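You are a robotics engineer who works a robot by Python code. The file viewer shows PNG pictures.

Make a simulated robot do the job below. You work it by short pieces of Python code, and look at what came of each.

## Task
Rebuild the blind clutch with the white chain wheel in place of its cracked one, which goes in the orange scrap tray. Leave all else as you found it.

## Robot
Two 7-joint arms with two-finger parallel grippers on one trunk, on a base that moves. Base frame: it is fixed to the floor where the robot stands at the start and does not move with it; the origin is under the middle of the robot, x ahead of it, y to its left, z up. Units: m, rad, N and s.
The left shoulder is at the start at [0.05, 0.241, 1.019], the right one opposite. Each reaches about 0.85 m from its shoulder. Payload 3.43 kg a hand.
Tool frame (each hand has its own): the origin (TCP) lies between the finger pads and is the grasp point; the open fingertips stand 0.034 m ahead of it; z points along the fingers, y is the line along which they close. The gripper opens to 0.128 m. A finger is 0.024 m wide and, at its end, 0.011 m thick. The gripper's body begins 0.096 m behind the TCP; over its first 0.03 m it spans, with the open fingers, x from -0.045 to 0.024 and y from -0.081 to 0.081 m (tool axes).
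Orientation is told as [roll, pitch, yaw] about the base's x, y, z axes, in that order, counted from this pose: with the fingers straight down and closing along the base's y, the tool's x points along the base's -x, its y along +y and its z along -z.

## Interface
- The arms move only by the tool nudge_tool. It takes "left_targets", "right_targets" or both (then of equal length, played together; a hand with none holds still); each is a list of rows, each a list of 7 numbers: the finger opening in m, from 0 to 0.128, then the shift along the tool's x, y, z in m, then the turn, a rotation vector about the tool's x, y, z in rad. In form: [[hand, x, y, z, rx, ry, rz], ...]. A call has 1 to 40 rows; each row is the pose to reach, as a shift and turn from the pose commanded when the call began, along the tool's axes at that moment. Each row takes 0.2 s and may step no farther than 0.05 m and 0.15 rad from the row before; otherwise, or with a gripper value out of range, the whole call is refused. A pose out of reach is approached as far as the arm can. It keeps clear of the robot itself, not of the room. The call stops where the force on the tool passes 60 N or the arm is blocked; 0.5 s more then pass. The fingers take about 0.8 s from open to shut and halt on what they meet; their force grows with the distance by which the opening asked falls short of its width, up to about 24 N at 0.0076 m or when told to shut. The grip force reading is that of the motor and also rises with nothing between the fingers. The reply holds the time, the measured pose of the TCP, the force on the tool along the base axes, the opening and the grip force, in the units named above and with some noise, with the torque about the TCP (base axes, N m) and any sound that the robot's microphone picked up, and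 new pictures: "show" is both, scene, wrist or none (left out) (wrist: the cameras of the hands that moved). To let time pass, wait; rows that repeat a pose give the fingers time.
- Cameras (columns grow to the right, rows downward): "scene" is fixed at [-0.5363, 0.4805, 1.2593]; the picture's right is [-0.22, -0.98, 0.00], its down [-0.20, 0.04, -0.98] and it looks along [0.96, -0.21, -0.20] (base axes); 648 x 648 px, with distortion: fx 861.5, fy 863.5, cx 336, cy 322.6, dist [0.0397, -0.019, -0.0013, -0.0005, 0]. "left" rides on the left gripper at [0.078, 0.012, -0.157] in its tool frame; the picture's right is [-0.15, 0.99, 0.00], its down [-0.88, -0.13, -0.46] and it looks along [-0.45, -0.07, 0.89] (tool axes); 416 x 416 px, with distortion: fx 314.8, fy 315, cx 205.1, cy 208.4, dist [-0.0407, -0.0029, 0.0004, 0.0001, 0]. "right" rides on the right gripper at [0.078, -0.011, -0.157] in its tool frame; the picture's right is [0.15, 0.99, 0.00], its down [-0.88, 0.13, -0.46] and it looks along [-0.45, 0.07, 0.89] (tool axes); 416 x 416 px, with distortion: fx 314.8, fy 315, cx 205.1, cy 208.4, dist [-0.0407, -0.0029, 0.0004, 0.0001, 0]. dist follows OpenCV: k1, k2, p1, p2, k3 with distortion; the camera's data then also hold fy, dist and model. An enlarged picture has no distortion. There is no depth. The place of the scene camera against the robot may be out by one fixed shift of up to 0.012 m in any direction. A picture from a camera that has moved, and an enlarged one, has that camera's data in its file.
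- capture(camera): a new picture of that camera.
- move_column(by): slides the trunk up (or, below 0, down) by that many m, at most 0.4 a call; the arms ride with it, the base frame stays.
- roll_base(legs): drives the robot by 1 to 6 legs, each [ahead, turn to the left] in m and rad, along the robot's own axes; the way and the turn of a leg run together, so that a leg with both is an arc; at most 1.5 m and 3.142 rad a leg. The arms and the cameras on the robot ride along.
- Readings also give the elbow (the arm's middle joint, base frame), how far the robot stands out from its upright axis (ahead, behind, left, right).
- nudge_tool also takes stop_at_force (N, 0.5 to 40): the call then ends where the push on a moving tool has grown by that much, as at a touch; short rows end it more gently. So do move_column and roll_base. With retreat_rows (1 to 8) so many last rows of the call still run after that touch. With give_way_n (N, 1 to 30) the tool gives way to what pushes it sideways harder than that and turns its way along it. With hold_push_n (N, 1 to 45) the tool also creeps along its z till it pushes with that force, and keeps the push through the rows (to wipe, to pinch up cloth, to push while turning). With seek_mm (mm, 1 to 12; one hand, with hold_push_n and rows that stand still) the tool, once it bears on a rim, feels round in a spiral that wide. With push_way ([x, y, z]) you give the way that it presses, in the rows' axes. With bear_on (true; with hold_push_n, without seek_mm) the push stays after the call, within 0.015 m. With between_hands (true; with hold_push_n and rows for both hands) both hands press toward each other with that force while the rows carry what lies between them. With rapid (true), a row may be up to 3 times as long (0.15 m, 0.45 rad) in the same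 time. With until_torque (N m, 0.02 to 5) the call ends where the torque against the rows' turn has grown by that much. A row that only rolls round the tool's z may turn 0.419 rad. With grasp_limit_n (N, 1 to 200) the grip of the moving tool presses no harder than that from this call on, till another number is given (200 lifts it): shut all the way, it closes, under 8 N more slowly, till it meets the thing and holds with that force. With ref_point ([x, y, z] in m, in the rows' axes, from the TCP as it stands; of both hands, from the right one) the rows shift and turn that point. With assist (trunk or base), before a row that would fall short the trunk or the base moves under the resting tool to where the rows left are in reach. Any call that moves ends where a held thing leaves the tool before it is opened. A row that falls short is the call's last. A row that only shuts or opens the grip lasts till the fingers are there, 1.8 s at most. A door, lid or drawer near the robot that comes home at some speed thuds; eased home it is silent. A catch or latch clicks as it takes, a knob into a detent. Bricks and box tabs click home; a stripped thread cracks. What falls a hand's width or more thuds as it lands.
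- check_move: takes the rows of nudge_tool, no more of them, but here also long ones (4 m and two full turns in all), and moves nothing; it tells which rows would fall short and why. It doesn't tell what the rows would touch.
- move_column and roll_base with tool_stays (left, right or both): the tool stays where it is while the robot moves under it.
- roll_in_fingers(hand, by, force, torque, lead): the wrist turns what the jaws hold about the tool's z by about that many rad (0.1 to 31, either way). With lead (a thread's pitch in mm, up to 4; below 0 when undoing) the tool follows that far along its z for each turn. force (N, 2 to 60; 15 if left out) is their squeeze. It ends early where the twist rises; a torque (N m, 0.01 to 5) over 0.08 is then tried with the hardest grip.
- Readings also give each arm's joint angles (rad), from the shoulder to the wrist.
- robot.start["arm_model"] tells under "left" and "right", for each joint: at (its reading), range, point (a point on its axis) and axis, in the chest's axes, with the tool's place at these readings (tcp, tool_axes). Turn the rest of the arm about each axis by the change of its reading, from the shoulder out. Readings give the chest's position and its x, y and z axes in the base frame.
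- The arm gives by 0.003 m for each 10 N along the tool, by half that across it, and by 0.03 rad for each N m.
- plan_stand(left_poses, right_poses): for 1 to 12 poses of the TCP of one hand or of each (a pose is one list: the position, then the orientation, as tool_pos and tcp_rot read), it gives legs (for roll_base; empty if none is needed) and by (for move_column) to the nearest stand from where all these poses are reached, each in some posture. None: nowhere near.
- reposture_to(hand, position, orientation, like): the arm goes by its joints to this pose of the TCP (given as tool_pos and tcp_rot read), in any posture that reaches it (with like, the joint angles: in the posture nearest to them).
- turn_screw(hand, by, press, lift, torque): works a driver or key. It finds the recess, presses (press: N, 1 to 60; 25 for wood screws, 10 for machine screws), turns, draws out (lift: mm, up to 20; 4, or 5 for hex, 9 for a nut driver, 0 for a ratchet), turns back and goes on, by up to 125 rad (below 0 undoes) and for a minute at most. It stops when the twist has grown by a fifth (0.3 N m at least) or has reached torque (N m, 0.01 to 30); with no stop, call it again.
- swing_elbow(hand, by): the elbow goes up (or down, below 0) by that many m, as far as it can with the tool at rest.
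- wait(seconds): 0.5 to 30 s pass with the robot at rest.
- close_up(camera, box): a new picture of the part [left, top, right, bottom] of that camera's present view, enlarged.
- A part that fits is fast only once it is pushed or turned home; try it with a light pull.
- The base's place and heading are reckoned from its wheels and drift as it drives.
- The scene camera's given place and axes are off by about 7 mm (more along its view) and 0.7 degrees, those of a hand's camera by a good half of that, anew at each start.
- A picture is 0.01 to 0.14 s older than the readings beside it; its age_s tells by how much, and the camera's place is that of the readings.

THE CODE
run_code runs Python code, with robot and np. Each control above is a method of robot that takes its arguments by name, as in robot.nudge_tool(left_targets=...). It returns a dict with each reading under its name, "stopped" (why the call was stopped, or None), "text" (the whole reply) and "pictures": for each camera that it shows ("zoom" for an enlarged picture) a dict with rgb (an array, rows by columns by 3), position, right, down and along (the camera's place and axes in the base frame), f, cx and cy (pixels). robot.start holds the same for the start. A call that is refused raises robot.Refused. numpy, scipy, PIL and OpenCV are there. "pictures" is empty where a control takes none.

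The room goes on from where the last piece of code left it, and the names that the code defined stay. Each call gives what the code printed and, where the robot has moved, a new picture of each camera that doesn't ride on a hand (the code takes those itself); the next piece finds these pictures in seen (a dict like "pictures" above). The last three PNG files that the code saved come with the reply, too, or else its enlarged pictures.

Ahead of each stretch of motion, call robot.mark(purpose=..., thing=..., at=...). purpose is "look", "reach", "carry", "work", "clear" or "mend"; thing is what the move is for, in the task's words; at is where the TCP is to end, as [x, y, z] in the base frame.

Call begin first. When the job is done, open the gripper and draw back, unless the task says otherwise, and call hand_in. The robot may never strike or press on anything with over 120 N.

Request:
begin()

```text
The code runs in /workdir/runs/start0.
t: 0.0
left_tool_pos: [0.3888, 0.2926, 1.1107]
left_tcp_rot: [0.001, 0.0, 0.001]
left_wrist_force: [-0.4, -0.4, -0.3]
left_ft_torque: [-0.03, -0.03, 0.03]
left_finger_gap: 0.1279
left_finger_force: 0.1
left_joint angles: [-0.279, 2.473, 0.731, 1.497, 2.436, -1.82, 0.517]
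left_elbow: [0.1342, 0.4234, 1.2571]
right_tool_pos: [0.3708, -0.0408, 1.0831]
right_tcp_rot: [0.002, -0.001, -0.001]
right_wrist_force: [0.0, 0.1, -0.3]
right_ft_torque: [0.0, -0.01, 0.02]
right_finger_gap: 0.1277
right_finger_force: 0.1
right_joint angles: [2.114, 0.255, -1.279, 1.454, -1.045, 2.011, -1.74]
right_elbow: [0.3074, -0.2983, 1.1811]
trunk travel left (down, up): [-0.19, 0.211]
robot x, y, heading: [-0.0014, 0.0026, 0.0]
stands out: [0.436, 0.28, 0.497, 0.367]
chest position: [-0.0009, 0.0006, 1.0196]
chest axes: [[1.0, 0.0, 0.0], [0.0, 1.0, 0.0], [0.0, 0.0, 1.0]]
at 0 s; pictures: scene
```

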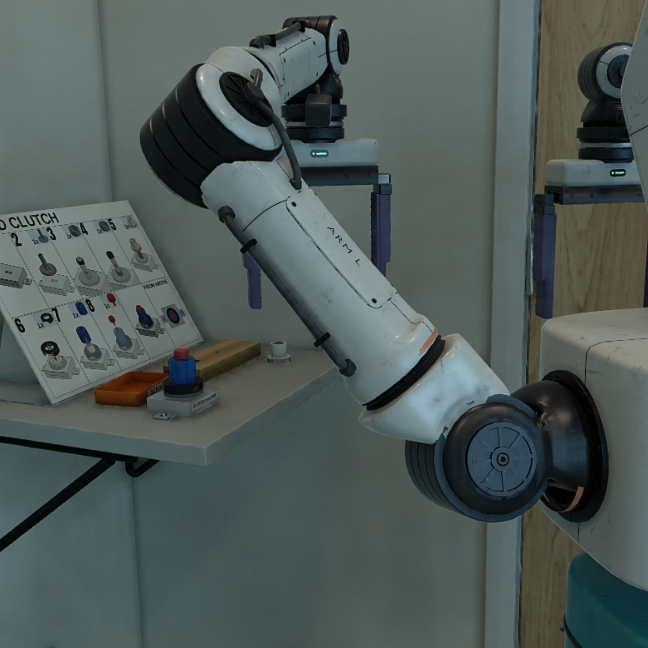

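```python
import numpy as np, cv2
from PIL import Image
print(robot.start.keys())
print(robot.start['arm_model'])
def save(p,name):
    Image.fromarray(np.asarray(p['rgb']).astype(np.uint8)).save(name)
r=robot.close_up(camera='scene',box=[0,190,220,410]); print(r['text']); save(r['pictures']['zoom'],'a.png')
r=robot.close_up(camera='scene',box=[85,300,305,450]); print(r['text']); save(r['pictures']['zoom'],'b.png')
r=robot.capture(camera='left'); print(r['text']); save(r['pictures']['left'],'c.png')
```

```text
dict_keys(['stopped', 'text', 't', 'left_tool_pos', 'left_tcp_rot', 'left_wrist_force', 'left_ft_torque', 'left_finger_gap', 'left_finger_force', 'left_joint angles', 'left_elbow', 'right_tool_pos', 'right_tcp_rot', 'right_wrist_force', 'right_ft_torque', 'right_finger_gap', 'right_finger_force', 'right_joint angles', 'right_elbow', 'trunk travel left (down, up)', 'robot x, y, heading', 'stands out', 'chest position', 'chest axes', 'pictures', 'arm_model'])
{'left': {'at': [-0.27943, 2.47226, 0.73199, 1.49732, 2.43613, -1.82125, 0.51627], 'range': [[-1.15192, 2.96706], [-0.40143, 2.56563], [-2.56563, 2.56563], [0.03491, 2.51327], [-2.86234, 2.86234], [-2.00713, 2.00713], [-3.00197, 3.00197]], 'point': [[0.05, 0.1768, 0.0], [0.05, 0.2412, 0.0], [0.0701, 0.2989, 0.0701], [0.1336, 0.423, 0.2376], [0.2176, 0.3903, 0.2762], [0.3896, 0.293, 0.3268], [0.3896, 0.293, 0.2718]], 'axis': [[0.0, -1.0, 0.0], [0.9612, 0.0, -0.2757], [-0.2162, -0.6204, -0.7539], [0.5152, 0.5834, -0.6279], [-0.843, 0.4772, -0.2484], [-0.4926, -0.8703, -0.0002], [-0.0006, 0.0002, 1.0]], 'slides': [False, False, False, False, False, False, False], 'tcp': [0.3898, 0.293, 0.0908], 'tool_axes': [[-1.0, -0.0012, -0.0006], [-0.0012, 1.0, -0.0002], [0.0006, -0.0002, -1.0]]}, 'right': {'at': [2.11394, 0.25429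, -1.27898, 1.45421, -1.04545, 2.00992, -1.74009], 'range': [[-1.15192, 2.96706], [-0.40143, 2.56563], [-2.56563, 2.56563], [0.03491, 2.51327], [-2.86234, 2.86234], [-2.00713, 2.00713], [-3.00197, 3.00197]], 'point': [[0.05, -0.1767, 0.0], [0.05, -0.2411, 0.0], [0.1271, -0.2645, 0.0465], [0.308, -0.3006, 0.1625], [0.3391, -0.2222, 0.2125], [0.3704, -0.0403, 0.2995], [0.3704, -0.0402, 0.2445]], 'axis': [[0.0, -1.0, 0.0], [0.5169, 0.0, -0.8561], [0.8285, -0.2515, 0.5003], [-0.557, -0.2784, 0.7825], [0.1536, 0.8914, 0.4264], [-0.9855, 0.1699, -0.0001], [0.0004, 0.0014, -1.0]], 'slides': [False, False, False, False, False, False, False], 'tcp': [0.3705, -0.04, 0.0635], 'tool_axes': [[-1.0, 0.0013, -0.0004], [0.0013, 1.0, 0.0014], [0.0004, 0.0014, -1.0]]}}
2.96 times; it has an f, cx and cy of its own
2.96 times; it has an f, cx and cy of its own
taken
at 0 s; pictures: a.png, b.png, c.png
```

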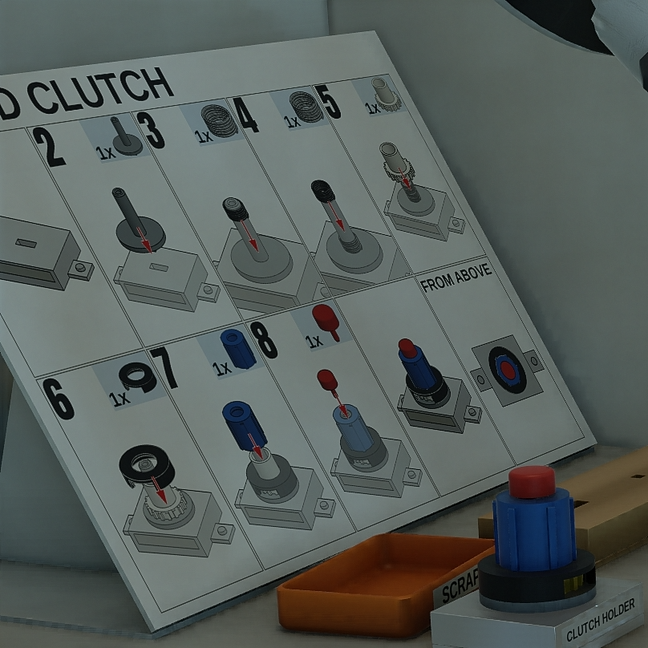

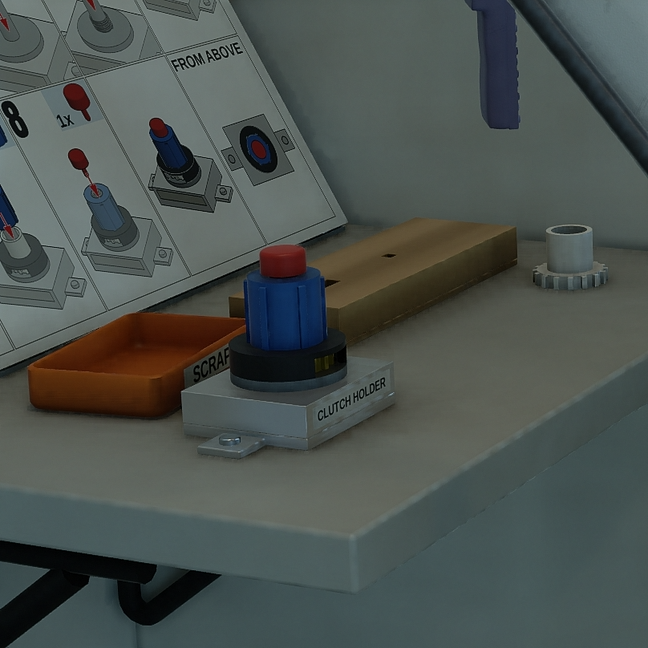

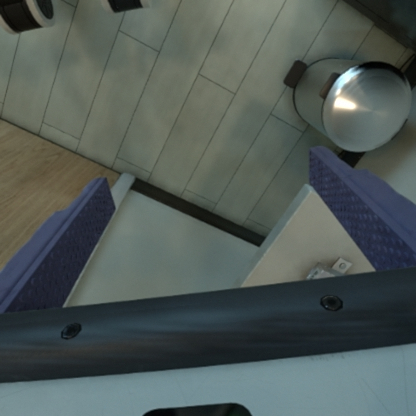

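```python
r=robot.close_up(camera='scene',box=[0,195,110,305]);  save(r['pictures']['zoom'],'a.png')
r=robot.close_up(camera='scene',box=[70,195,180,305]);  save(r['pictures']['zoom'],'b.png')
r=robot.close_up(camera='scene',box=[10,285,120,395]);  save(r['pictures']['zoom'],'c.png')
print({k:v for k,v in r['pictures']['zoom'].items() if k!='rgb'})
print({k:v for k,v in robot.start['pictures']['scene'].items() if k!='rgb'})
```

```text
{'position': array([-0.5363,  0.4805,  1.2593]), 'right': array([-0.2196, -0.9756,  0.    ]), 'down': array([-0.1977,  0.0445, -0.9793]), 'along': array([ 0.9554, -0.215 , -0.2026]), 'f': 5102.4, 'cx': 1921.6, 'cy': 220.9, 'age_s': 0.096}
{'position': array([-0.5363,  0.4805,  1.2593]), 'right': array([-0.2196, -0.9756,  0.    ]), 'down': array([-0.1977,  0.0445, -0.9793]), 'along': array([ 0.9554, -0.215 , -0.2026]), 'f': 861.5, 'cx': 336.0, 'cy': 322.6, 'fy': 863.5, 'dist': array([ 0.0397, -0.019 , -0.0013, -0.0005,  0.    ]), 'model': 'radial', 'age_s': 0.096}
at 0 s; pictures: a.png, b.png, c.png
```

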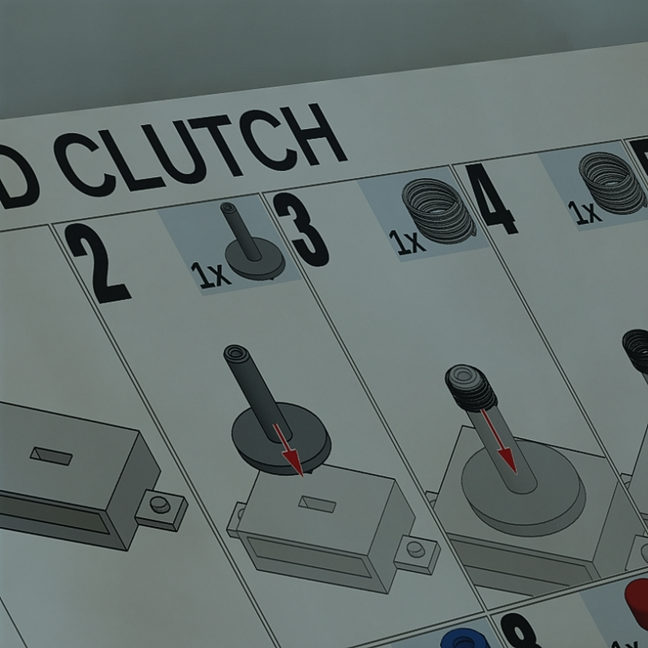

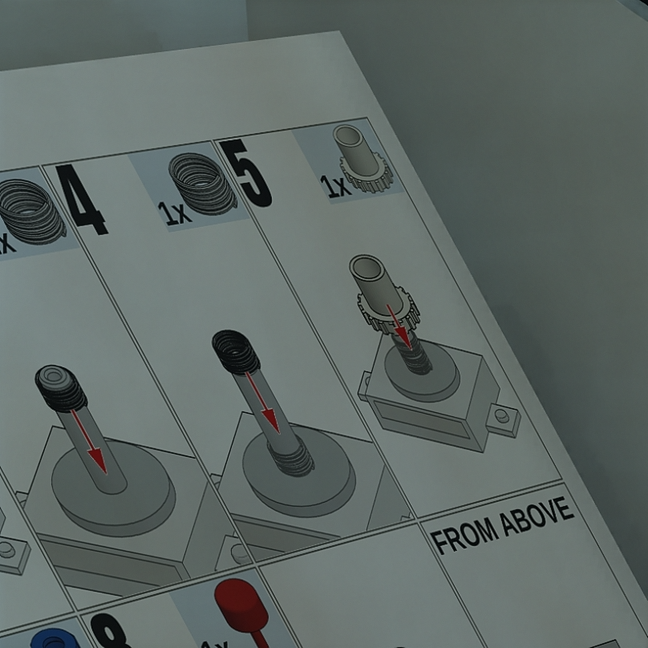

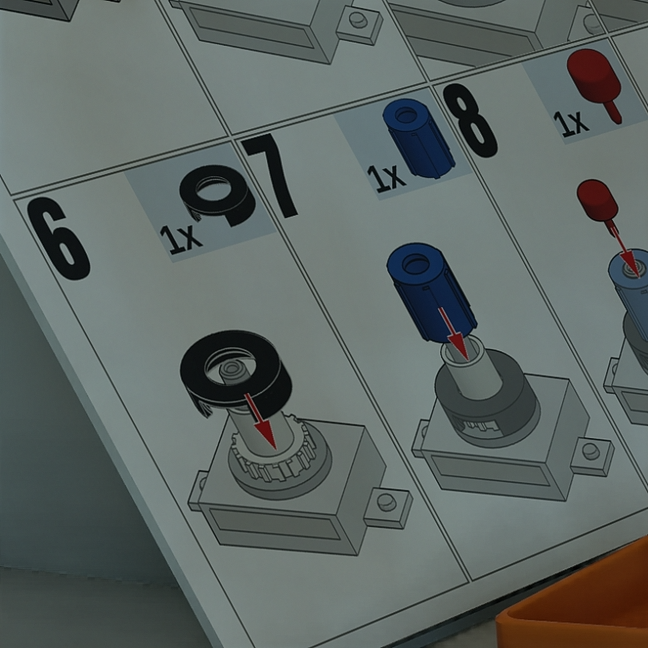

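```python
r=robot.close_up(camera='scene',box=[100,270,210,380]);  save(r['pictures']['zoom'],'a.png')
r=robot.close_up(camera='scene',box=[130,330,238,438]);  save(r['pictures']['zoom'],'b.png'); Zc=r['pictures']['zoom']
r=robot.close_up(camera='scene',box=[190,300,298,408]);  save(r['pictures']['zoom'],'c.png'); Zw=r['pictures']['zoom']
```

```text
at 0 s; pictures: a.png, b.png, c.png
```

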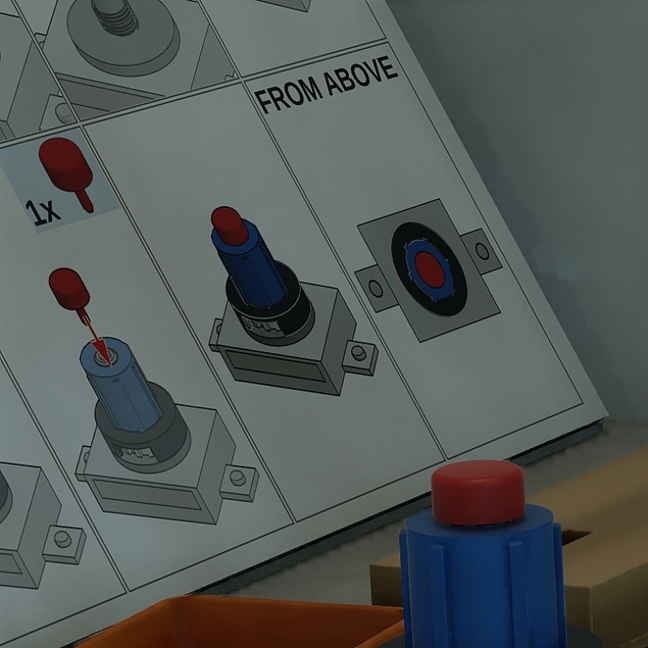

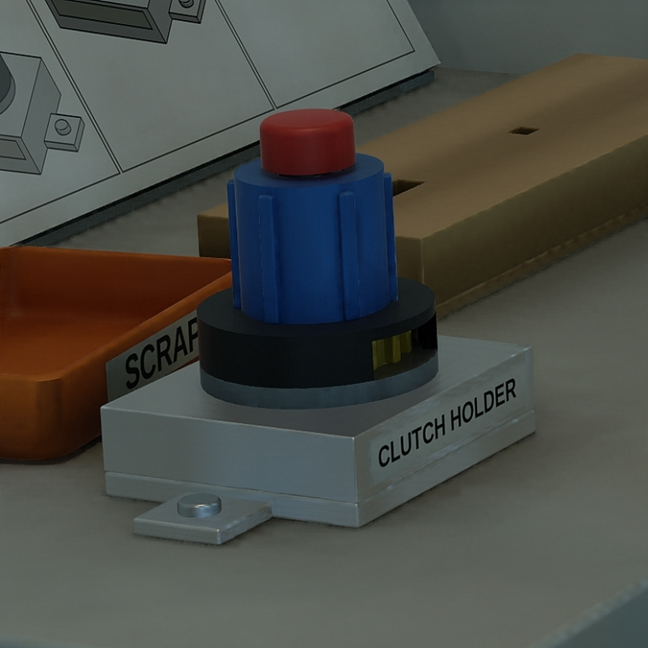

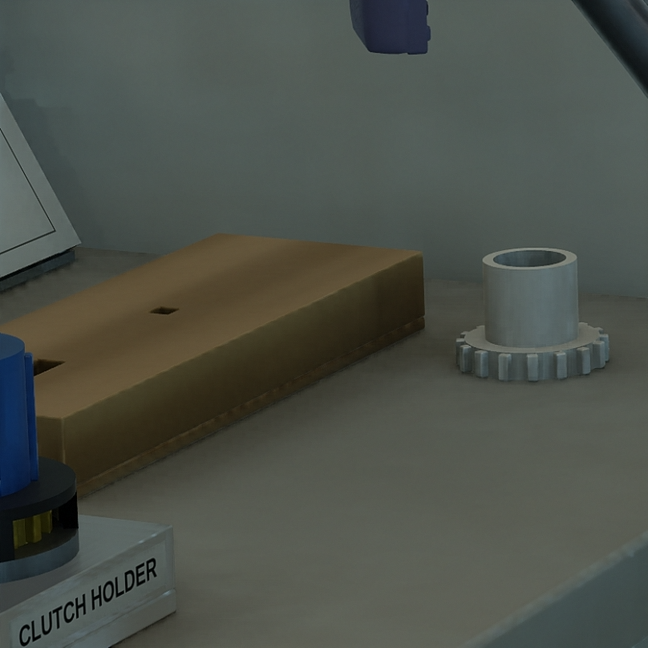

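```python
r=robot.close_up(camera='left',box=[260,170,390,300]); ZL=r['pictures']['zoom']; save(ZL,'a.png')
print({k:v for k,v in ZL.items() if k!='rgb'})
r=robot.capture(camera='right'); save(r['pictures']['right'],'b.png')
r=robot.close_up(camera='scene',box=[140,330,350,540]); ZS=r['pictures']['zoom']; save(ZS,'c.png')
```

```text
{'position': array([0.3111, 0.3055, 1.2664]), 'right': array([ 1.475e-01,  9.891e-01, -7.000e-04]), 'down': array([ 0.8798, -0.1309,  0.457 ]), 'along': array([ 0.4519, -0.0679, -0.8894]), 'f': 981.8, 'cx': -171.5, 'cy': 123.4, 'age_s': 0.088}
at 0 s; pictures: a.png, b.png, c.png
```

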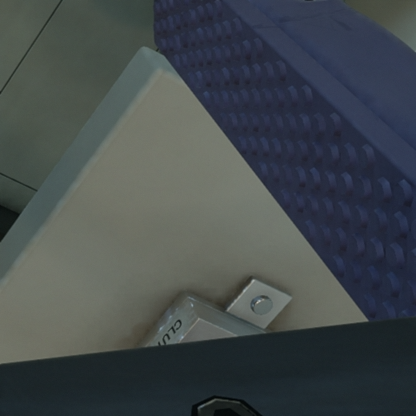

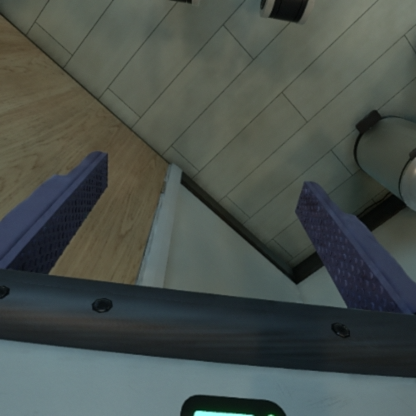

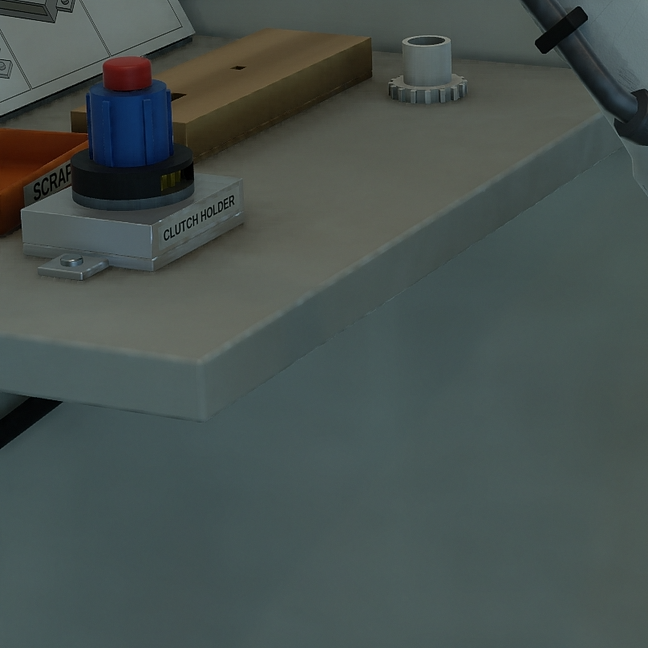

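```python
def ray(p,u,v):
    f=p['f']; fy=p.get('fy',f)
    if 'dist' in p and p['dist'] is not None:
        K=np.array([[f,0,p['cx']],[0,fy,p['cy']],[0,0,1]])
        x,y=cv2.undistortPoints(np.array([[[u,v]]],float),K,np.array(p['dist'],float))[0,0]
    else: x=(u-p['cx'])/f; y=(v-p['cy'])/fy
    d=np.array(p['along'])+x*np.array(p['right'])+y*np.array(p['down'])
    return np.array(p['position']),d/np.linalg.norm(d)
def onz(p,u,v,z):
    o,d=ray(p,u,v); return o+d*(z-o[2])/d[2]
def tri(*rs):
    A=np.zeros((3,3));b=np.zeros(3)
    for o,d in rs:
        M=np.eye(3)-np.outer(d,d);A+=M;b+=M@o
    x=np.linalg.solve(A,b)
    return x,[round(float(np.linalg.norm(np.cross(x-o,d))),4) for o,d in rs]
def proj(p,X):
    X=np.atleast_2d(X)-np.array(p['position'])
    c=np.stack([X@np.array(p['right']),X@np.array(p['down']),X@np.array(p['along'])],1)
    f=p['f']; fy=p.get('fy',f)
    K=np.array([[f,0,p['cx']],[0,fy,p['cy']],[0,0,1]])
    d=np.array(p['dist'],float) if p.get('dist') is not None else np.zeros(5)
    return cv2.projectPoints(c,np.zeros(3),np.zeros(3),K,d)[0][:,0]
np.set_printoptions(precision=4,suppress=True)
print('corner',tri(ray(ZL,161,68),ray(ZS,203,361)))
print('corner low',tri(ray(ZL,143,46),ray(ZS,205,420)))
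print('bolt',tri(ray(ZL,262,305),ray(ZS,71,258)))
print('holder corner',tri(ray(ZL,186,293),ray(ZS,154,270)))
```

```text
corner (array([0.4959, 0.4162, 0.8908]), [0.0019, 0.0019])
corner low (array([0.4967, 0.416 , 0.8652]), [0.0018, 0.0018])
bolt (array([0.6224, 0.4631, 0.8975]), [0.0003, 0.0003])
holder corner (array([0.6134, 0.4284, 0.8928]), [0.0014, 0.0014])
at 0 s; pictures: none, as the robot has not moved
```

```python
zt=0.891
S0=robot.start['pictures']['scene']
print('corner',onz(ZS,203,361,zt),'front edge',onz(ZS,600,113,zt),'side edge',onz(ZS,0,335,zt),'far edge',onz(ZS,570,67,zt),onz(ZS,380,52,zt))
print('holder',onz(Zc,361,526,zt),onz(Zc,535,432,zt),onz(Zc,105,495,zt))
print('wheel front',onz(Zw,533,381,zt), onz(Zw,456,365,zt),onz(Zw,610,360,zt))
print('block',onz(Zw,424,328,zt),onz(Zw,80,497,zt))
for h in (0.02,0.025,0.03):print('block top',h,onz(Zw,423,252,zt+h),onz(Zw,218,233,zt+h),onz(Zw,63,417,zt+h),onz(Zc,197,215,zt+h),'hole',onz(Zw,164,310,zt+h))
print('card',onz(S0,52,404,zt),onz(S0,203,342,zt))
print('tray',onz(S0,96,404,zt),onz(S0,141,406,zt))
def onxy(p,u,v,xy):
    o,d=ray(p,u,v); t=((np.array(xy)-o[:2])@d[:2])/(d[:2]@d[:2]); return o+t*d
c=(onz(Zc,535,432,zt)+onz(Zc,105,495,zt))/2;print(c)
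for n,u,v in [('pin top',307,120),('drum top',309,167),('ring top',316,305),('ring bot',319,358),('disc bot',319,378)]:print(n,onxy(Zc,u,v,c[:2]))
dist=(c-Zc['position'])@Zc['along']; s=dist/Zc['f'];print(s,'pin',94*s,'drum',151*s,165*s,'ring',238*s)
print(robot.start['text'])
```

```text
corner [0.493  0.4146 0.891 ] front edge [0.8439 0.1726 0.891 ] side edge [0.543  0.4942 0.891 ] far edge [0.9522 0.1664 0.891 ] [1.0147 0.2699 0.891 ]
holder [0.6158 0.4268 0.891 ] [0.6809 0.3813 0.891 ] [0.6525 0.4837 0.891 ]
wheel front [0.8845 0.2612 0.891 ] [0.9078 0.2801 0.891 ] [0.9038 0.2356 0.891 ]
block [0.9544 0.283  0.891 ] [0.7895 0.3964 0.891 ]
block top 0.02 [0.9682 0.2811 0.911 ] [1.0075 0.3384 0.911 ] [0.7969 0.3997 0.911 ] [0.8336 0.4568 0.911 ] hole [0.9111 0.3632 0.911 ]
block top 0.025 [0.9466 0.2839 0.916 ] [0.9854 0.3405 0.916 ] [0.7777 0.4009 0.916 ] [0.8139 0.4572 0.916 ] hole [0.8903 0.3649 0.916 ]
block top 0.03 [0.925  0.2868 0.921 ] [0.9632 0.3425 0.921 ] [0.7586 0.402  0.921 ] [0.7943 0.4575 0.921 ] hole [0.8696 0.3666 0.921 ]
card [0.7247 0.6171 0.891 ] [1.0785 0.3763 0.891 ]
tray [0.7106 0.5555 0.891 ] [0.6861 0.4924 0.891 ]
[0.6667 0.4325 0.891 ]
pin top [0.6667 0.4335 0.9749]
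drum top [0.6667 0.4335 0.9636]
ring top [0.6667 0.433  0.9299]
ring bot [0.6667 0.4328 0.9169]
disc bot [0.6667 0.433  0.912 ]
0.00023805669724315915 pin 0.02237732954085696 drum 0.03594656128371703 0.03927935504512126 ring 0.05665749394387188
t: 0.0
left_tool_pos: [0.3888, 0.2926, 1.1107]
left_tcp_rot: [0.001, 0.0, 0.001]
left_wrist_force: [-0.4, -0.4, -0.3]
left_ft_torque: [-0.03, -0.03, 0.03]
left_finger_gap: 0.1279
left_finger_force: 0.1
left_joint angles: [-0.279, 2.473, 0.731, 1.497, 2.436, -1.82, 0.517]
left_elbow: [0.1342, 0.4234, 1.2571]
right_tool_pos: [0.3708, -0.0408, 1.0831]
right_tcp_rot: [0.002, -0.001, -0.001]
right_wrist_force: [0.0, 0.1, -0.3]
right_ft_torque: [0.0, -0.01, 0.02]
right_finger_gap: 0.1277
right_finger_force: 0.1
right_joint angles: [2.114, 0.255, -1.279, 1.454, -1.045, 2.011, -1.74]
right_elbow: [0.3074, -0.2983, 1.1811]
trunk travel left (down, up): [-0.19, 0.211]
robot x, y, heading: [-0.0014, 0.0026, 0.0]
stands out: [0.436, 0.28, 0.497, 0.367]
chest position: [-0.0009, 0.0006, 1.0196]
chest axes: [[1.0, 0.0, 0.0], [0.0, 1.0, 0.0], [0.0, 0.0, 1.0]]
at 0 s; pictures: none, as the robot has not moved
```

```python
L0=robot.capture(camera='left')['pictures']['left']; R0=robot.capture(camera='right')['pictures']['right']
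a=np.radians(-34.6); E=np.array([np.cos(a),np.sin(a),0]); N=np.array([-np.sin(a),np.cos(a),0])
def en(p): return np.array([p@E,p@N,p[2]])
for n,p,u,v,z in [('skirt',L0,135,178,0),('skirt',L0,264,236,0),('door',L0,0,119,0),('frame',L0,122,173,0),('skirtR',R0,182,172,0),('cornerR',R0,292,268,0),('backR',R0,390,193,0),('backL',L0,345,0,0),('backL',L0,410,50,0),('pedal',L0,288,72,0),('bin',L0,294,95,0),('wheel',L0,25,30,0.05),('wheel',L0,127,10,0.05),('wheelR',R0,283,18,0.05),('binlid',L0,368,106,0.45)]:
    q=onz(p,u,v,z); print(n,q,en(q))
pts={'clutch':[0.6667,0.433,0.93],'clutchup':[0.6667,0.433,1.05],'wheel':[0.905,0.257,0.93],'hole':[0.90,0.364,0.95],'tray':[0.745,0.50,0.94]}
for k,v in pts.items(): print(k,en(np.array(v)))
for yaw in (0,0.5,0.97):
    P=[v+[0,0,yaw] for v in pts.values()]
    print(yaw,'L',robot.plan_stand(left_poses=P)['text'])
    print(yaw,'R',robot.plan_stand(right_poses=P)['text'])
Image.fromarray(np.hstack([R0['rgb'],L0['rgb']])).resize((1664,832)).save('a.png')
```

```text
skirt [ 0.764 -0.069  0.   ] [0.6681 0.377  0.    ]
skirt [ 1.1411  0.4635 -0.    ] [ 0.6761  1.0295 -0.    ]
door [ 0.4324 -0.5489  0.    ] [ 0.6676 -0.2062  0.    ]
frame [ 0.7332 -0.1188  0.    ] [0.671  0.3186 0.    ]
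skirtR [ 0.7666 -0.0778  0.    ] [0.6752 0.3713 0.    ]
cornerR [1.1842 0.5137 0.    ] [0.683  1.0953 0.    ]
backR [0.7278 0.8321 0.    ] [0.1265 1.0982 0.    ]
backL [0.2263 0.8053 0.    ] [-0.271   0.7914  0.    ]
backL [0.4168 1.052  0.    ] [-0.2543  1.1027  0.    ]
pedal [0.4341 0.5993 0.    ] [0.017  0.7398 0.    ]
bin [0.5201 0.6192 0.    ] [0.0765 0.8051 0.    ]
wheel [ 0.1543 -0.2995  0.05  ] [ 0.297  -0.1589  0.05  ]
wheel [0.1554 0.0646 0.05  ] [0.0912 0.1414 0.05  ]
wheelR [0.1631 0.1893 0.05  ] [0.0268 0.2484 0.05  ]
binlid [0.4982 0.6943 0.45  ] [0.0159 0.8544 0.45  ]
clutch [0.3029 0.735  0.93  ]
clutchup [0.3029 0.735  1.05  ]
wheel [0.599  0.7254 0.93  ]
hole [0.5341 0.8107 0.95  ]
tray [0.3293 0.8346 0.94  ]
0 L legs: [[0.0, 0.197], [0.3824, 0.0], [0.0, -0.197]]
by: 0.1
0 R legs: [[0.0, 0.785], [0.4243, 0.0], [0.0, -0.262]]
by: 0.1
0.5 L legs: [[0.0, 0.197], [0.3824, 0.0], [0.0, -0.197]]
by: 0.1
0.5 R legs: [[0.0, 0.785], [0.4243, 0.0], [0.0, -0.262]]
by: 0.1
0.97 L legs: [[0.0, 0.197], [0.3824, 0.0], [0.0, -0.197]]
by: 0.1
0.97 R legs: [[0.0, 0.785], [0.4243, 0.0], [0.0, -0.262]]
by: 0.1
at 0 s; pictures: scene, a.png
```

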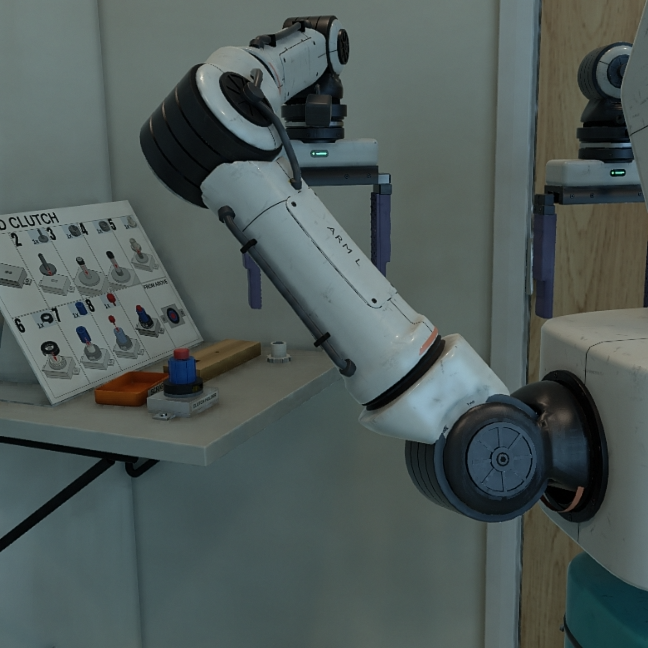

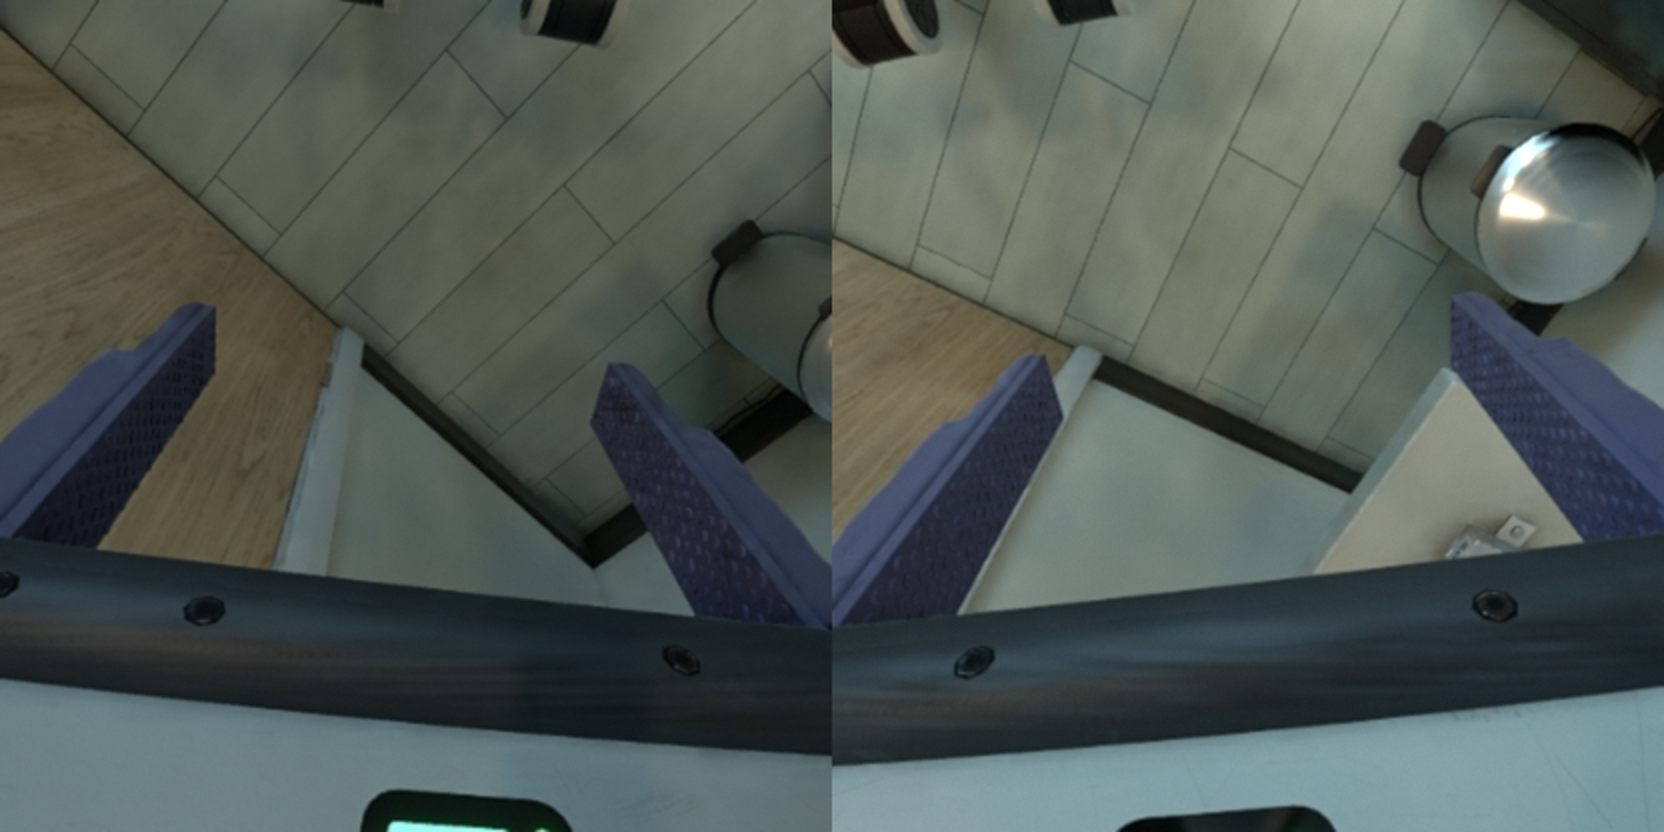

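```python
from scipy.spatial.transform import Rotation as Rot
from scipy.optimize import least_squares
AM=robot.start['arm_model']
def fk(side,q):
    m=AM[side]; R=np.eye(3); t=np.zeros(3); P=[]
    for i in range(7):
        p=np.array(m['point'][i]); ax=np.array(m['axis'][i]); ax/=np.linalg.norm(ax)
        P.append(R@p+t)
        Ri=Rot.from_rotvec(ax*(q[i]-m['at'][i])).as_matrix()
        t=t+R@(p-Ri@p); R=R@Ri
    return R@np.array(m['tcp'])+t, R@np.array(m['tool_axes']).T, np.array(P)
R00=np.diag([-1.,1,-1])
def Rrpy(r): return Rot.from_euler('xyz',r).as_matrix()@R00
def Rz(a): return Rot.from_euler('z',a).as_matrix()
def ik(side,p,R,q0,w=0.02):
    rg=np.array(AM[side]['range']); mid=rg.mean(1); half=(rg[:,1]-rg[:,0])/2
    def f(q):
        pp,RR,_=fk(side,q)
        return np.r_[(pp-p)*10,Rot.from_matrix(RR@R.T).as_rotvec()*3,w*(q-q0),0.01*((q-mid)/half)**5]
    s=least_squares(f,np.clip(q0,rg[:,0]+1e-4,rg[:,1]-1e-4),bounds=(rg[:,0],rg[:,1]))
    return s.x,np.linalg.norm(s.fun[:3])/10
def xy(e,n,z=0): return e*E+n*N+np.array([0,0,z])
_,_,P=fk('left',AM['left']['at']);print(np.linalg.norm(P[3]-P[1]),np.linalg.norm(P[5]-P[3]))
print(tri(ray(L0,127,12),ray(R0,283,20)))
tg=[('clutch',xy(.303,.735,1.05),-0.6),('clutch',xy(.303,.735,.95),-0.6),('ring',xy(.303,.735,.95),0.4),('hole',xy(.534,.811,.95),-0.6),('wheel',xy(.599,.725,.94),-0.6),('tray',xy(.33,.835,.95),-0.6)]
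for (e_,n_,h) in [(0.15,0.33,0),(0.17,0.25,-12),(0.19,0.2,-22),(0.2,0.15,-34)]:
  for dz in (0.1,):
    c=xy(e_,n_,1.0196+dz); Rb=Rz(np.radians(h)); q=np.array(AM['left']['at'])
    _,_,Pr=fk('right',AM['right']['at'])
    print('stand',e_,n_,h,c,'r elbow e',en(c+Rb@Pr[3])[0],'r wrist e',en(c+Rb@Pr[5])[0],'r sh->clutch',np.linalg.norm(c+Rb@Pr[1]-xy(.303,.735,.95)))
    for n,p,yaw in tg:
        q,err=ik('left',Rb.T@(p-c),Rb.T@Rrpy([0,0,yaw]),q)
        print('  ',n,q.round(2),round(err,4),en(c+Rb@fk('left',q)[2][3]).round(2))
```

```text
0.3106347694640766 0.3006536878203891
(array([0.2013, 0.1264, 0.3673]), [0.0011, 0.0011])
stand 0.15 0.33 0 [0.3109 0.1865 1.1196] r elbow e 0.5742198312715704 r wrist e 0.4777738138307973 r sh->clutch 0.6000777079620169
   clutch [-0.43  2.28  0.79  2.06  2.23 -1.46  0.28] 0.0 [0.01 0.8  1.31]
   clutch [-0.61  2.26  0.69  2.2   2.   -1.23  0.38] 0.0 [0.03 0.82 1.28]
   ring [-0.53  2.33  0.58  2.2   2.07 -1.14  1.33] 0.0 [0.04 0.81 1.3 ]
   hole [-1.15  2.57  1.12  1.39  1.95 -1.34  0.11] 0.0392 [0.17 0.83 1.22]
   wheel [-1.15  2.57  1.17  1.57  1.91 -1.19  0.3 ] 0.0892 [0.17 0.83 1.22]
   tray [-0.92  2.13  0.96  1.86  1.87 -1.44  0.12] 0.0 [0.03 0.85 1.22]
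stand 0.17 0.25 -12 [0.2819 0.1093 1.1196] r elbow e 0.5698679208623351 r wrist e 0.5274441659218382 r sh->clutch 0.7089801806813407
   clutch [-0.11  1.72  0.61  2.07  1.97 -1.92  0.24] 0.0 [0.03 0.78 1.18]
   clutch [-0.24  1.5   0.53  2.21  1.69 -1.84  0.24] 0.0 [0.02 0.78 1.11]
   ring [-0.27  1.51  0.55  2.21  1.69 -1.83  1.24] 0.0 [0.02 0.78 1.11]
   hole [-1.07  2.37  0.9   1.21  2.01 -1.43 -0.1 ] 0.0001 [0.24 0.76 1.22]
   wheel [-1.15  2.57  0.99  1.19  2.03 -1.39  0.08] 0.0039 [0.3  0.73 1.22]
   tray [-0.86  1.63  1.04  1.82  1.66 -1.73 -0.08] 0.0 [0.04 0.79 1.14]
stand 0.19 0.2 -22 [0.27   0.0567 1.1196] r elbow e 0.5561562210409349 r wrist e 0.5602707412503927 r sh->clutch 0.7781816020999789
   clutch [ 0.68  2.36 -0.61  2.04  2.2  -1.5  -0.26] 0.0 [0.02 0.64 1.29]
   clutch [ 0.69  2.28 -0.87  2.18  1.99 -1.25 -0.19] 0.0 [0.02 0.66 1.27]
   ring [ 0.56  2.35 -0.84  2.18  2.07 -1.14  0.75] 0.0 [0.04 0.65 1.3 ]
   hole [-0.62  2.31  0.1   1.31  2.36 -1.2  -0.35] 0.0001 [0.27 0.7  1.28]
   wheel [-0.77  2.44  0.31  1.35  2.35 -1.17 -0.12] 0.0 [0.32 0.68 1.28]
   tray [ 0.13  2.35 -0.75  1.76  2.36 -1.03 -0.62] 0.0 [0.12 0.67 1.33]
stand 0.2 0.15 -34 [0.2498 0.0099 1.1196] r elbow e 0.5111309304699212 r wrist e 0.5708017036328704 r sh->clutch 0.8443143789268049
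   clutch [ 0.96  2.55 -0.99  1.91  2.11 -1.59 -0.5 ] 0.0 [0.05 0.58 1.27]
   clutch [ 1.07  2.49 -1.28  2.04  1.91 -1.38 -0.43] 0.0 [0.04 0.59 1.24]
   ring [ 0.98  2.51 -1.27  2.04  1.96 -1.31  0.54] 0.0 [0.05 0.59 1.26]
   hole [ 1.22  1.58 -1.    1.29  1.51 -1.78 -0.31] 0.0001 [0.26 0.7  1.13]
   wheel [ 1.25  1.42 -1.02  1.43  1.49 -1.8  -0.03] 0.0 [0.31 0.7  1.11]
   tray [ 1.41  2.17 -1.32  1.59  1.66 -1.69 -0.57] 0.0 [0.09 0.66 1.15]
at 0 s; pictures: none, as the robot has not moved
```

```python
p0=np.array(robot.start['left_tool_pos']); Rl0=Rrpy(robot.start['left_tcp_rot'])
def emu(e_,n_,h,dz,seq):
    c=xy(e_,n_,dz); Rb=Rz(np.radians(h)); rows=[]
    for p,yaw in seq:
        pp=Rb.T@(p-c); RR=Rb.T@Rrpy([0,0,yaw])
        rows.append([0.06]+list(Rl0.T@(pp-p0))+list(Rot.from_matrix(Rl0.T@RR).as_rotvec()))
    return robot.check_move(left_targets=rows)
Y=-0.6
seq=[(xy(.303,.735,1.03),Y),(xy(.303,.735,.95),Y),(xy(.303,.735,1.05),Y),(xy(.534,.811,1.0),Y),(xy(.534,.811,.94),Y),(xy(.303,.735,1.03),0.3),(xy(.303,.735,.95),0.3),(xy(.33,.835,.95),Y),(xy(.599,.725,1.0),Y),(xy(.599,.725,.935),Y),(xy(.303,.735,1.03),Y)]
for st in [(0.2,0.22,-20,0.1),(0.22,0.22,-20,0.15),(0.22,0.25,-15,0.15),(0.22,0.3,-5,0.18),(0.2,0.18,-28,0.15)]:
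    r=emu(*st,seq); print(st,r['text'][:600]); 
    e_,n_,h,dz=st
    c=xy(e_,n_,1.0196+dz); Rb=Rz(np.radians(h)); q=np.array(AM['left']['at'])
    _,_,Pr=fk('right',AM['right']['at'])
    print('   r elbow e',en(c+Rb@Pr[3])[0].round(3),'r wrist e',en(c+Rb@Pr[5])[0].round(3))
    for n,p,yaw in tg:
        q,err=ik('left',Rb.T@(p-c),Rb.T@Rrpy([0,0,yaw]),np.array([0,2.2,0,1.6,2.3,-1.3,0]))
        print('    ',n,q.round(2),round(err,4),en(c+Rb@fk('left',q)[2][3]).round(2))
print(r.keys())
```

```text
(0.2, 0.22, -20, 0.1) every row is in reach
   r elbow e 0.574 r wrist e 0.569
     clutch [ 0.65  2.4  -0.56  2.11  2.24 -1.46 -0.24] 0.0 [0.02 0.65 1.31]
     clutch [ 0.49  2.4  -0.78  2.25  2.11 -1.07 -0.23] 0.0 [0.05 0.66 1.32]
     ring [ 0.36  2.49 -0.77  2.25  2.22 -0.96  0.68] 0.0 [0.07 0.64 1.35]
     hole [-0.62  2.29  0.2   1.39  2.27 -1.22 -0.25] 0.0 [0.26 0.72 1.28]
     wheel [-0.77  2.47  0.37  1.42  2.32 -1.16 -0.05] 0.0 [0.32 0.69 1.28]
     tray [ 0.31  2.23 -0.7   1.84  2.14 -1.16 -0.44] 0.0 [0.08 0.7  1.3 ]
(0.22, 0.22, -20, 0.15) every row is in reach
   r elbow e 0.594 r wrist e 0.589
     clutch [ 0.66  2.45 -0.76  2.22  2.18 -1.28 -0.29] 0.0 [0.03 0.63 1.36]
     clutch [ 0.39  2.4  -0.93  2.3   2.02 -0.86 -0.24] 0.0 [0.08 0.66 1.38]
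     ring [ 0.24  2.49 -0.9   2.3   2.16 -0.72  0.65] 0.0 [0.11 0.65 1.4 ]
     hole [-0.64  2.23  0.15  1.49  2.21 -1.1  -0.22] 0.0 [0.27 0.73 1.31]
     wheel [-0.81  2.43  0.31  1.52  2.27 -1.03 -0.01] 0.0 [0.34 0.7  1.32]
     tray [ 0.27  2.23 -0.84  1.89  2.12 -0.98 -0.47] 0.0 [0.11 0.7  1.34]
(0.22, 0.25, -15, 0.15) every row is in reach
   r elbow e 0.611 r wrist e 0.582
     clutch [ 0.55  2.37 -0.54  2.28  2.19 -1.28 -0.16] 0.0 [0.02 0.67 1.36]
     clutch [ 0.29  2.33 -0.7   2.36  1.96 -0.89 -0.06] 0.0 [0.07 0.7  1.37]
     ring [ 0.16  2.44 -0.67  2.36  2.08 -0.75  0.84] 0.0 [0.1  0.68 1.4 ]
     hole [-0.75  2.36  0.27  1.51  2.25 -1.06 -0.16] 0.0 [0.27 0.75 1.32]
     wheel [-0.9   2.55  0.46  1.5   2.27 -1.03  0.05] 0.0 [0.33 0.72 1.32]
     tray [ 0.16  2.18 -0.61  1.97  2.04 -1.01 -0.31] 0.0 [0.09 0.74 1.34]
(0.22, 0.3, -5, 0.18) left hand would fall short: row 9, 10 (row 9: joint 1, 2 at its end (1 is at the shoulder); short by 0.034 m and 0.0 rad; another posture of the arm reaches the last pose; with assist the robot looks for a place from which the rows are in reach)
   r elbow e 0.636 r wrist e 0.562
     clutch [ 0.12  2.21 -0.04  2.36  2.11 -1.2   0.12] 0.0 [0.02 0.75 1.38]
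     clutch [-0.21  2.11 -0.08  2.41  1.73 -0.98  0.31] 0.0 [0.06 0.79 1.35]
     ring [-0.23  2.25 -0.12  2.41  1.81 -0.84  1.27] 0.0001 [0.08 0.78 1.38]
     hole [-1.01  2.57  0.59  1.48  2.18 -1.04 -0.02] 0.0 [0.27 0.79 1.33]
     wheel [-1.15  2.57  0.9   1.57  1.95 -1.1   0.29] 0.0283 [0.29 0.79 1.3 ]
     tray [-0.34  2.12 -0.04  2.04  1.9  -0.99 -0.06] 0.0 [0.08 0.8  1.34]
(0.2, 0.18, -28, 0.15) every row is in reach
   r elbow e 0.541 r wrist e 0.573
     clutch [ 0.74  2.52 -0.97  2.09  2.16 -1.3  -0.42] 0.0 [0.04 0.6  1.36]
     clutch [ 0.49  2.46 -1.16  2.17  2.1  -0.85 -0.42] 0.0 [0.1  0.62 1.38]
     ring [ 0.31  2.52 -1.14  2.17  2.27 -0.72  0.44] 0.0 [0.13 0.61 1.4 ]
     hole [-0.46  2.05 -0.02  1.38  2.13 -1.19 -0.31] 0.0 [0.27 0.71 1.29]
     wheel [-0.69  2.25  0.15  1.46  2.24 -1.07 -0.11] 0.0 [0.33 0.68 1.31]
     tray [ 0.38  2.25 -1.08  1.74  2.22 -0.98 -0.64] 0.0 [0.13 0.67 1.34]
dict_keys(['stopped', 'text', 'every row is in reach', 'pictures'])
at 0 s; pictures: scene
```

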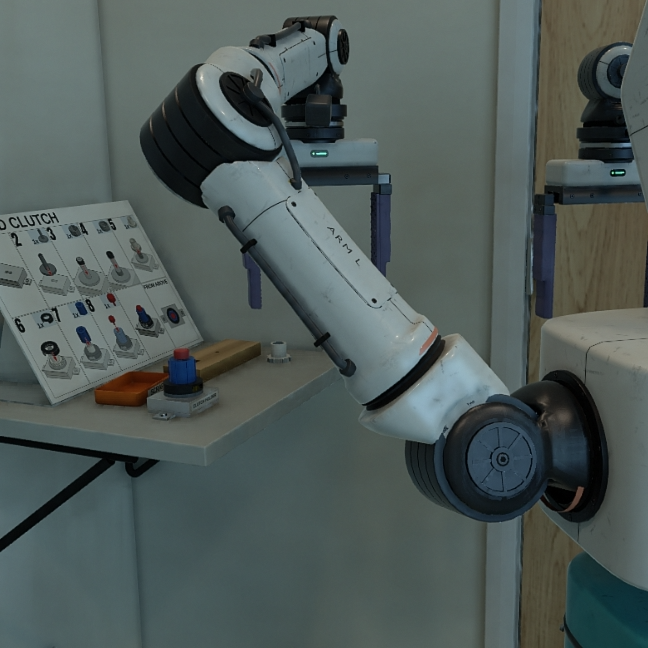

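```python
def drive(legs,n=20):
    x=np.array([-0.0014,0.0026]);h=0;out=[]
    for s,t in legs:
        for i in range(n):
            hm=h+t/n/2; x=x+s/n*np.array([np.cos(hm),np.sin(hm)]); h+=t/n; out.append([x[0],x[1],h])
    return np.array(out)
T=np.r_[xy(0.18,0.22)[:2],np.radians(-20)]
s=least_squares(lambda v:drive([[v[0]*0.8,v[1]],[v[0]*1.2,v[2]]])[-1]-T,[0.15,0.5,-0.8]).x
legs=[[float(s[0]*0.8),float(s[1])],[float(s[0]*1.2),float(s[2])]];print(legs)
tr=drive(legs); _,_,Pr=fk('right',AM['right']['at'])
me=max(en(np.r_[t[:2],0]+Rz(t[2])@Pr[3])[0] for t in tr); print('max elbow e',me)
assert me<0.58
robot.mark(purpose='reach',thing='red pin of the blind clutch',at=[0.667,0.433,1.0])
r=robot.roll_base(legs=legs); print(r['text'])
S1=r['pictures']['scene']; print({k:v for k,v in S1.items() if k!='rgb'})
L1=robot.capture(camera='left')['pictures']['left']; save(L1,'a.png')
```

```text
[[0.11900707636984922, 0.7493362977871597], [0.17851061455477382, -1.0984021481865371]]
max elbow e 0.5584981012310625
t: 5.3
left_tool_pos: [0.7339, 0.2332, 1.1098]
left_tcp_rot: [-0.001, -0.002, -0.321]
left_wrist_force: [-0.4, 0.5, 0.7]
left_ft_torque: [0.02, -0.01, 0.02]
left_finger_gap: 0.1279
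left_finger_force: 0.0
left_joint angles: [-0.279, 2.473, 0.731, 1.497, 2.436, -1.82, 0.517]
left_elbow: [0.5309, 0.4377, 1.2566]
right_tool_pos: [0.6099, -0.0771, 1.0824]
right_tcp_rot: [0.001, 0.0, -0.321]
right_wrist_force: [-0.3, -0.6, -0.2]
right_ft_torque: [-0.02, -0.04, 0.0]
right_finger_gap: 0.1277
right_finger_force: 0.0
right_joint angles: [2.112, 0.257, -1.278, 1.457, -1.045, 2.011, -1.738]
right_elbow: [0.4705, -0.3052, 1.1814]
trunk travel left (down, up): [-0.19, 0.211]
robot x, y, heading: [0.2679, 0.0754, -0.317]
stands out: [0.436, 0.28, 0.497, 0.368]
chest position: [0.2704, 0.076, 1.0183]
chest axes: [[0.9493, -0.3145, -0.0002], [0.3145, 0.9493, 0.0], [0.0002, 0.0, 1.0]]
{'position': array([-0.5363,  0.4805,  1.2593]), 'right': array([-0.2196, -0.9756,  0.    ]), 'down': array([-0.1977,  0.0445, -0.9793]), 'along': array([ 0.9554, -0.215 , -0.2026]), 'f': 861.5, 'cx': 336.0, 'cy': 322.6, 'fy': 863.5, 'dist': array([ 0.0397, -0.019 , -0.0013, -0.0005,  0.    ]), 'model': 'radial', 'age_s': 0.102}
at 5 s; pictures: scene, a.png
```

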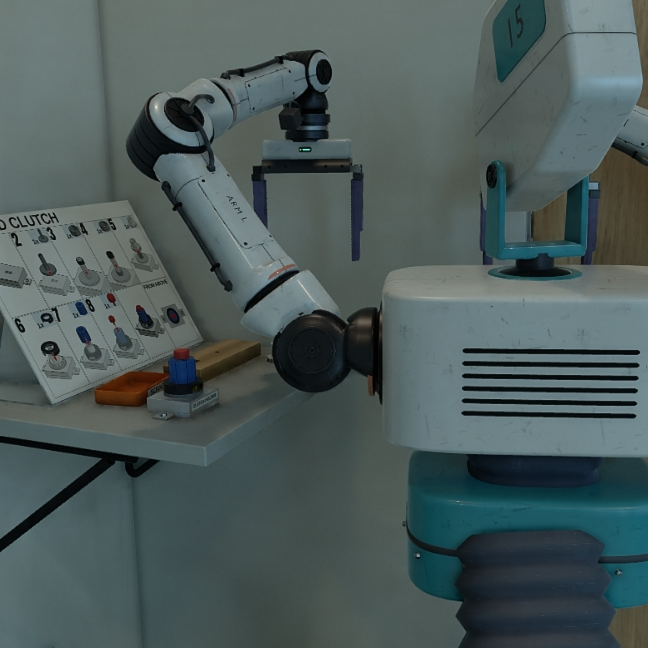

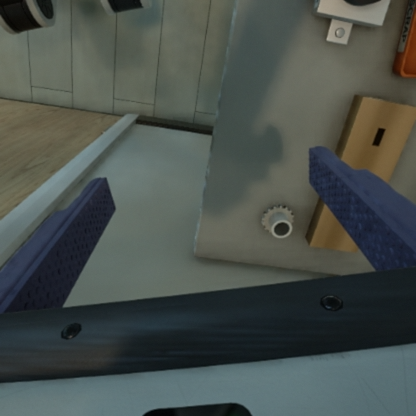

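```python
def zoom(cam,X,half,full=None):
    full=full or robot.capture(camera=cam)['pictures'][cam]
    n=full['rgb'].shape[0]
    u,v=proj(full,np.array(X,float))[0]
    u=int(round(np.clip(u,half,n-half))); v=int(round(np.clip(v,half,n-half)))
    return robot.close_up(camera=cam,box=[u-half,v-half,u+half,v+half])['pictures']['zoom']
def show(ps,name,s=2,g=1.0):
    ims=[]
    for p in ps:
        im=np.asarray(p['rgb'] if isinstance(p,dict) else p).astype(np.float32)
        im=(255*(im/255)**g).astype(np.uint8)
        ims.append(cv2.resize(im,None,fx=s,fy=s,interpolation=cv2.INTER_CUBIC))
    H=max(i.shape[0] for i in ims)
    Image.fromarray(np.hstack([np.pad(i,((0,H-i.shape[0]),(0,0),(0,0))) for i in ims])).save(name)
W1=zoom('left',[0.905,0.257,0.9],35,L1); B1=robot.close_up(camera='left',box=[305,0,395,90])['pictures']['zoom']
show([W1,B1],'a.png')
r=robot.move_column(by=0.11); print(r['text']); st=r
L2=robot.capture(camera='left')['pictures']['left']; show([L2],'b.png')
```

```text
t: 7.2
left_tool_pos: [0.733, 0.2327, 1.2192]
left_tcp_rot: [-0.001, -0.002, -0.321]
left_wrist_force: [0.1, -0.3, 0.6]
left_ft_torque: [0.0, 0.02, 0.02]
left_finger_gap: 0.1279
left_finger_force: 0.0
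left_joint angles: [-0.281, 2.471, 0.735, 1.499, 2.435, -1.82, 0.518]
left_elbow: [0.5308, 0.4332, 1.3654]
right_tool_pos: [0.6103, -0.0781, 1.1908]
right_tcp_rot: [0.001, 0.0, -0.321]
right_wrist_force: [0.2, 0.1, 0.1]
right_ft_torque: [0.0, 0.04, -0.01]
right_finger_gap: 0.1277
right_finger_force: 0.0
right_joint angles: [2.112, 0.258, -1.279, 1.459, -1.045, 2.007, -1.738]
right_elbow: [0.471, -0.3091, 1.2927]
trunk travel left (down, up): [-0.3, 0.101]
robot x, y, heading: [0.268, 0.0754, -0.317]
stands out: [0.436, 0.28, 0.498, 0.368]
chest position: [0.2715, 0.0766, 1.1295]
chest axes: [[0.9492, -0.3148, -0.0002], [0.3148, 0.9492, 0.0], [0.0002, 0.0, 1.0]]
at 7 s; pictures: scene, a.png, b.png
```

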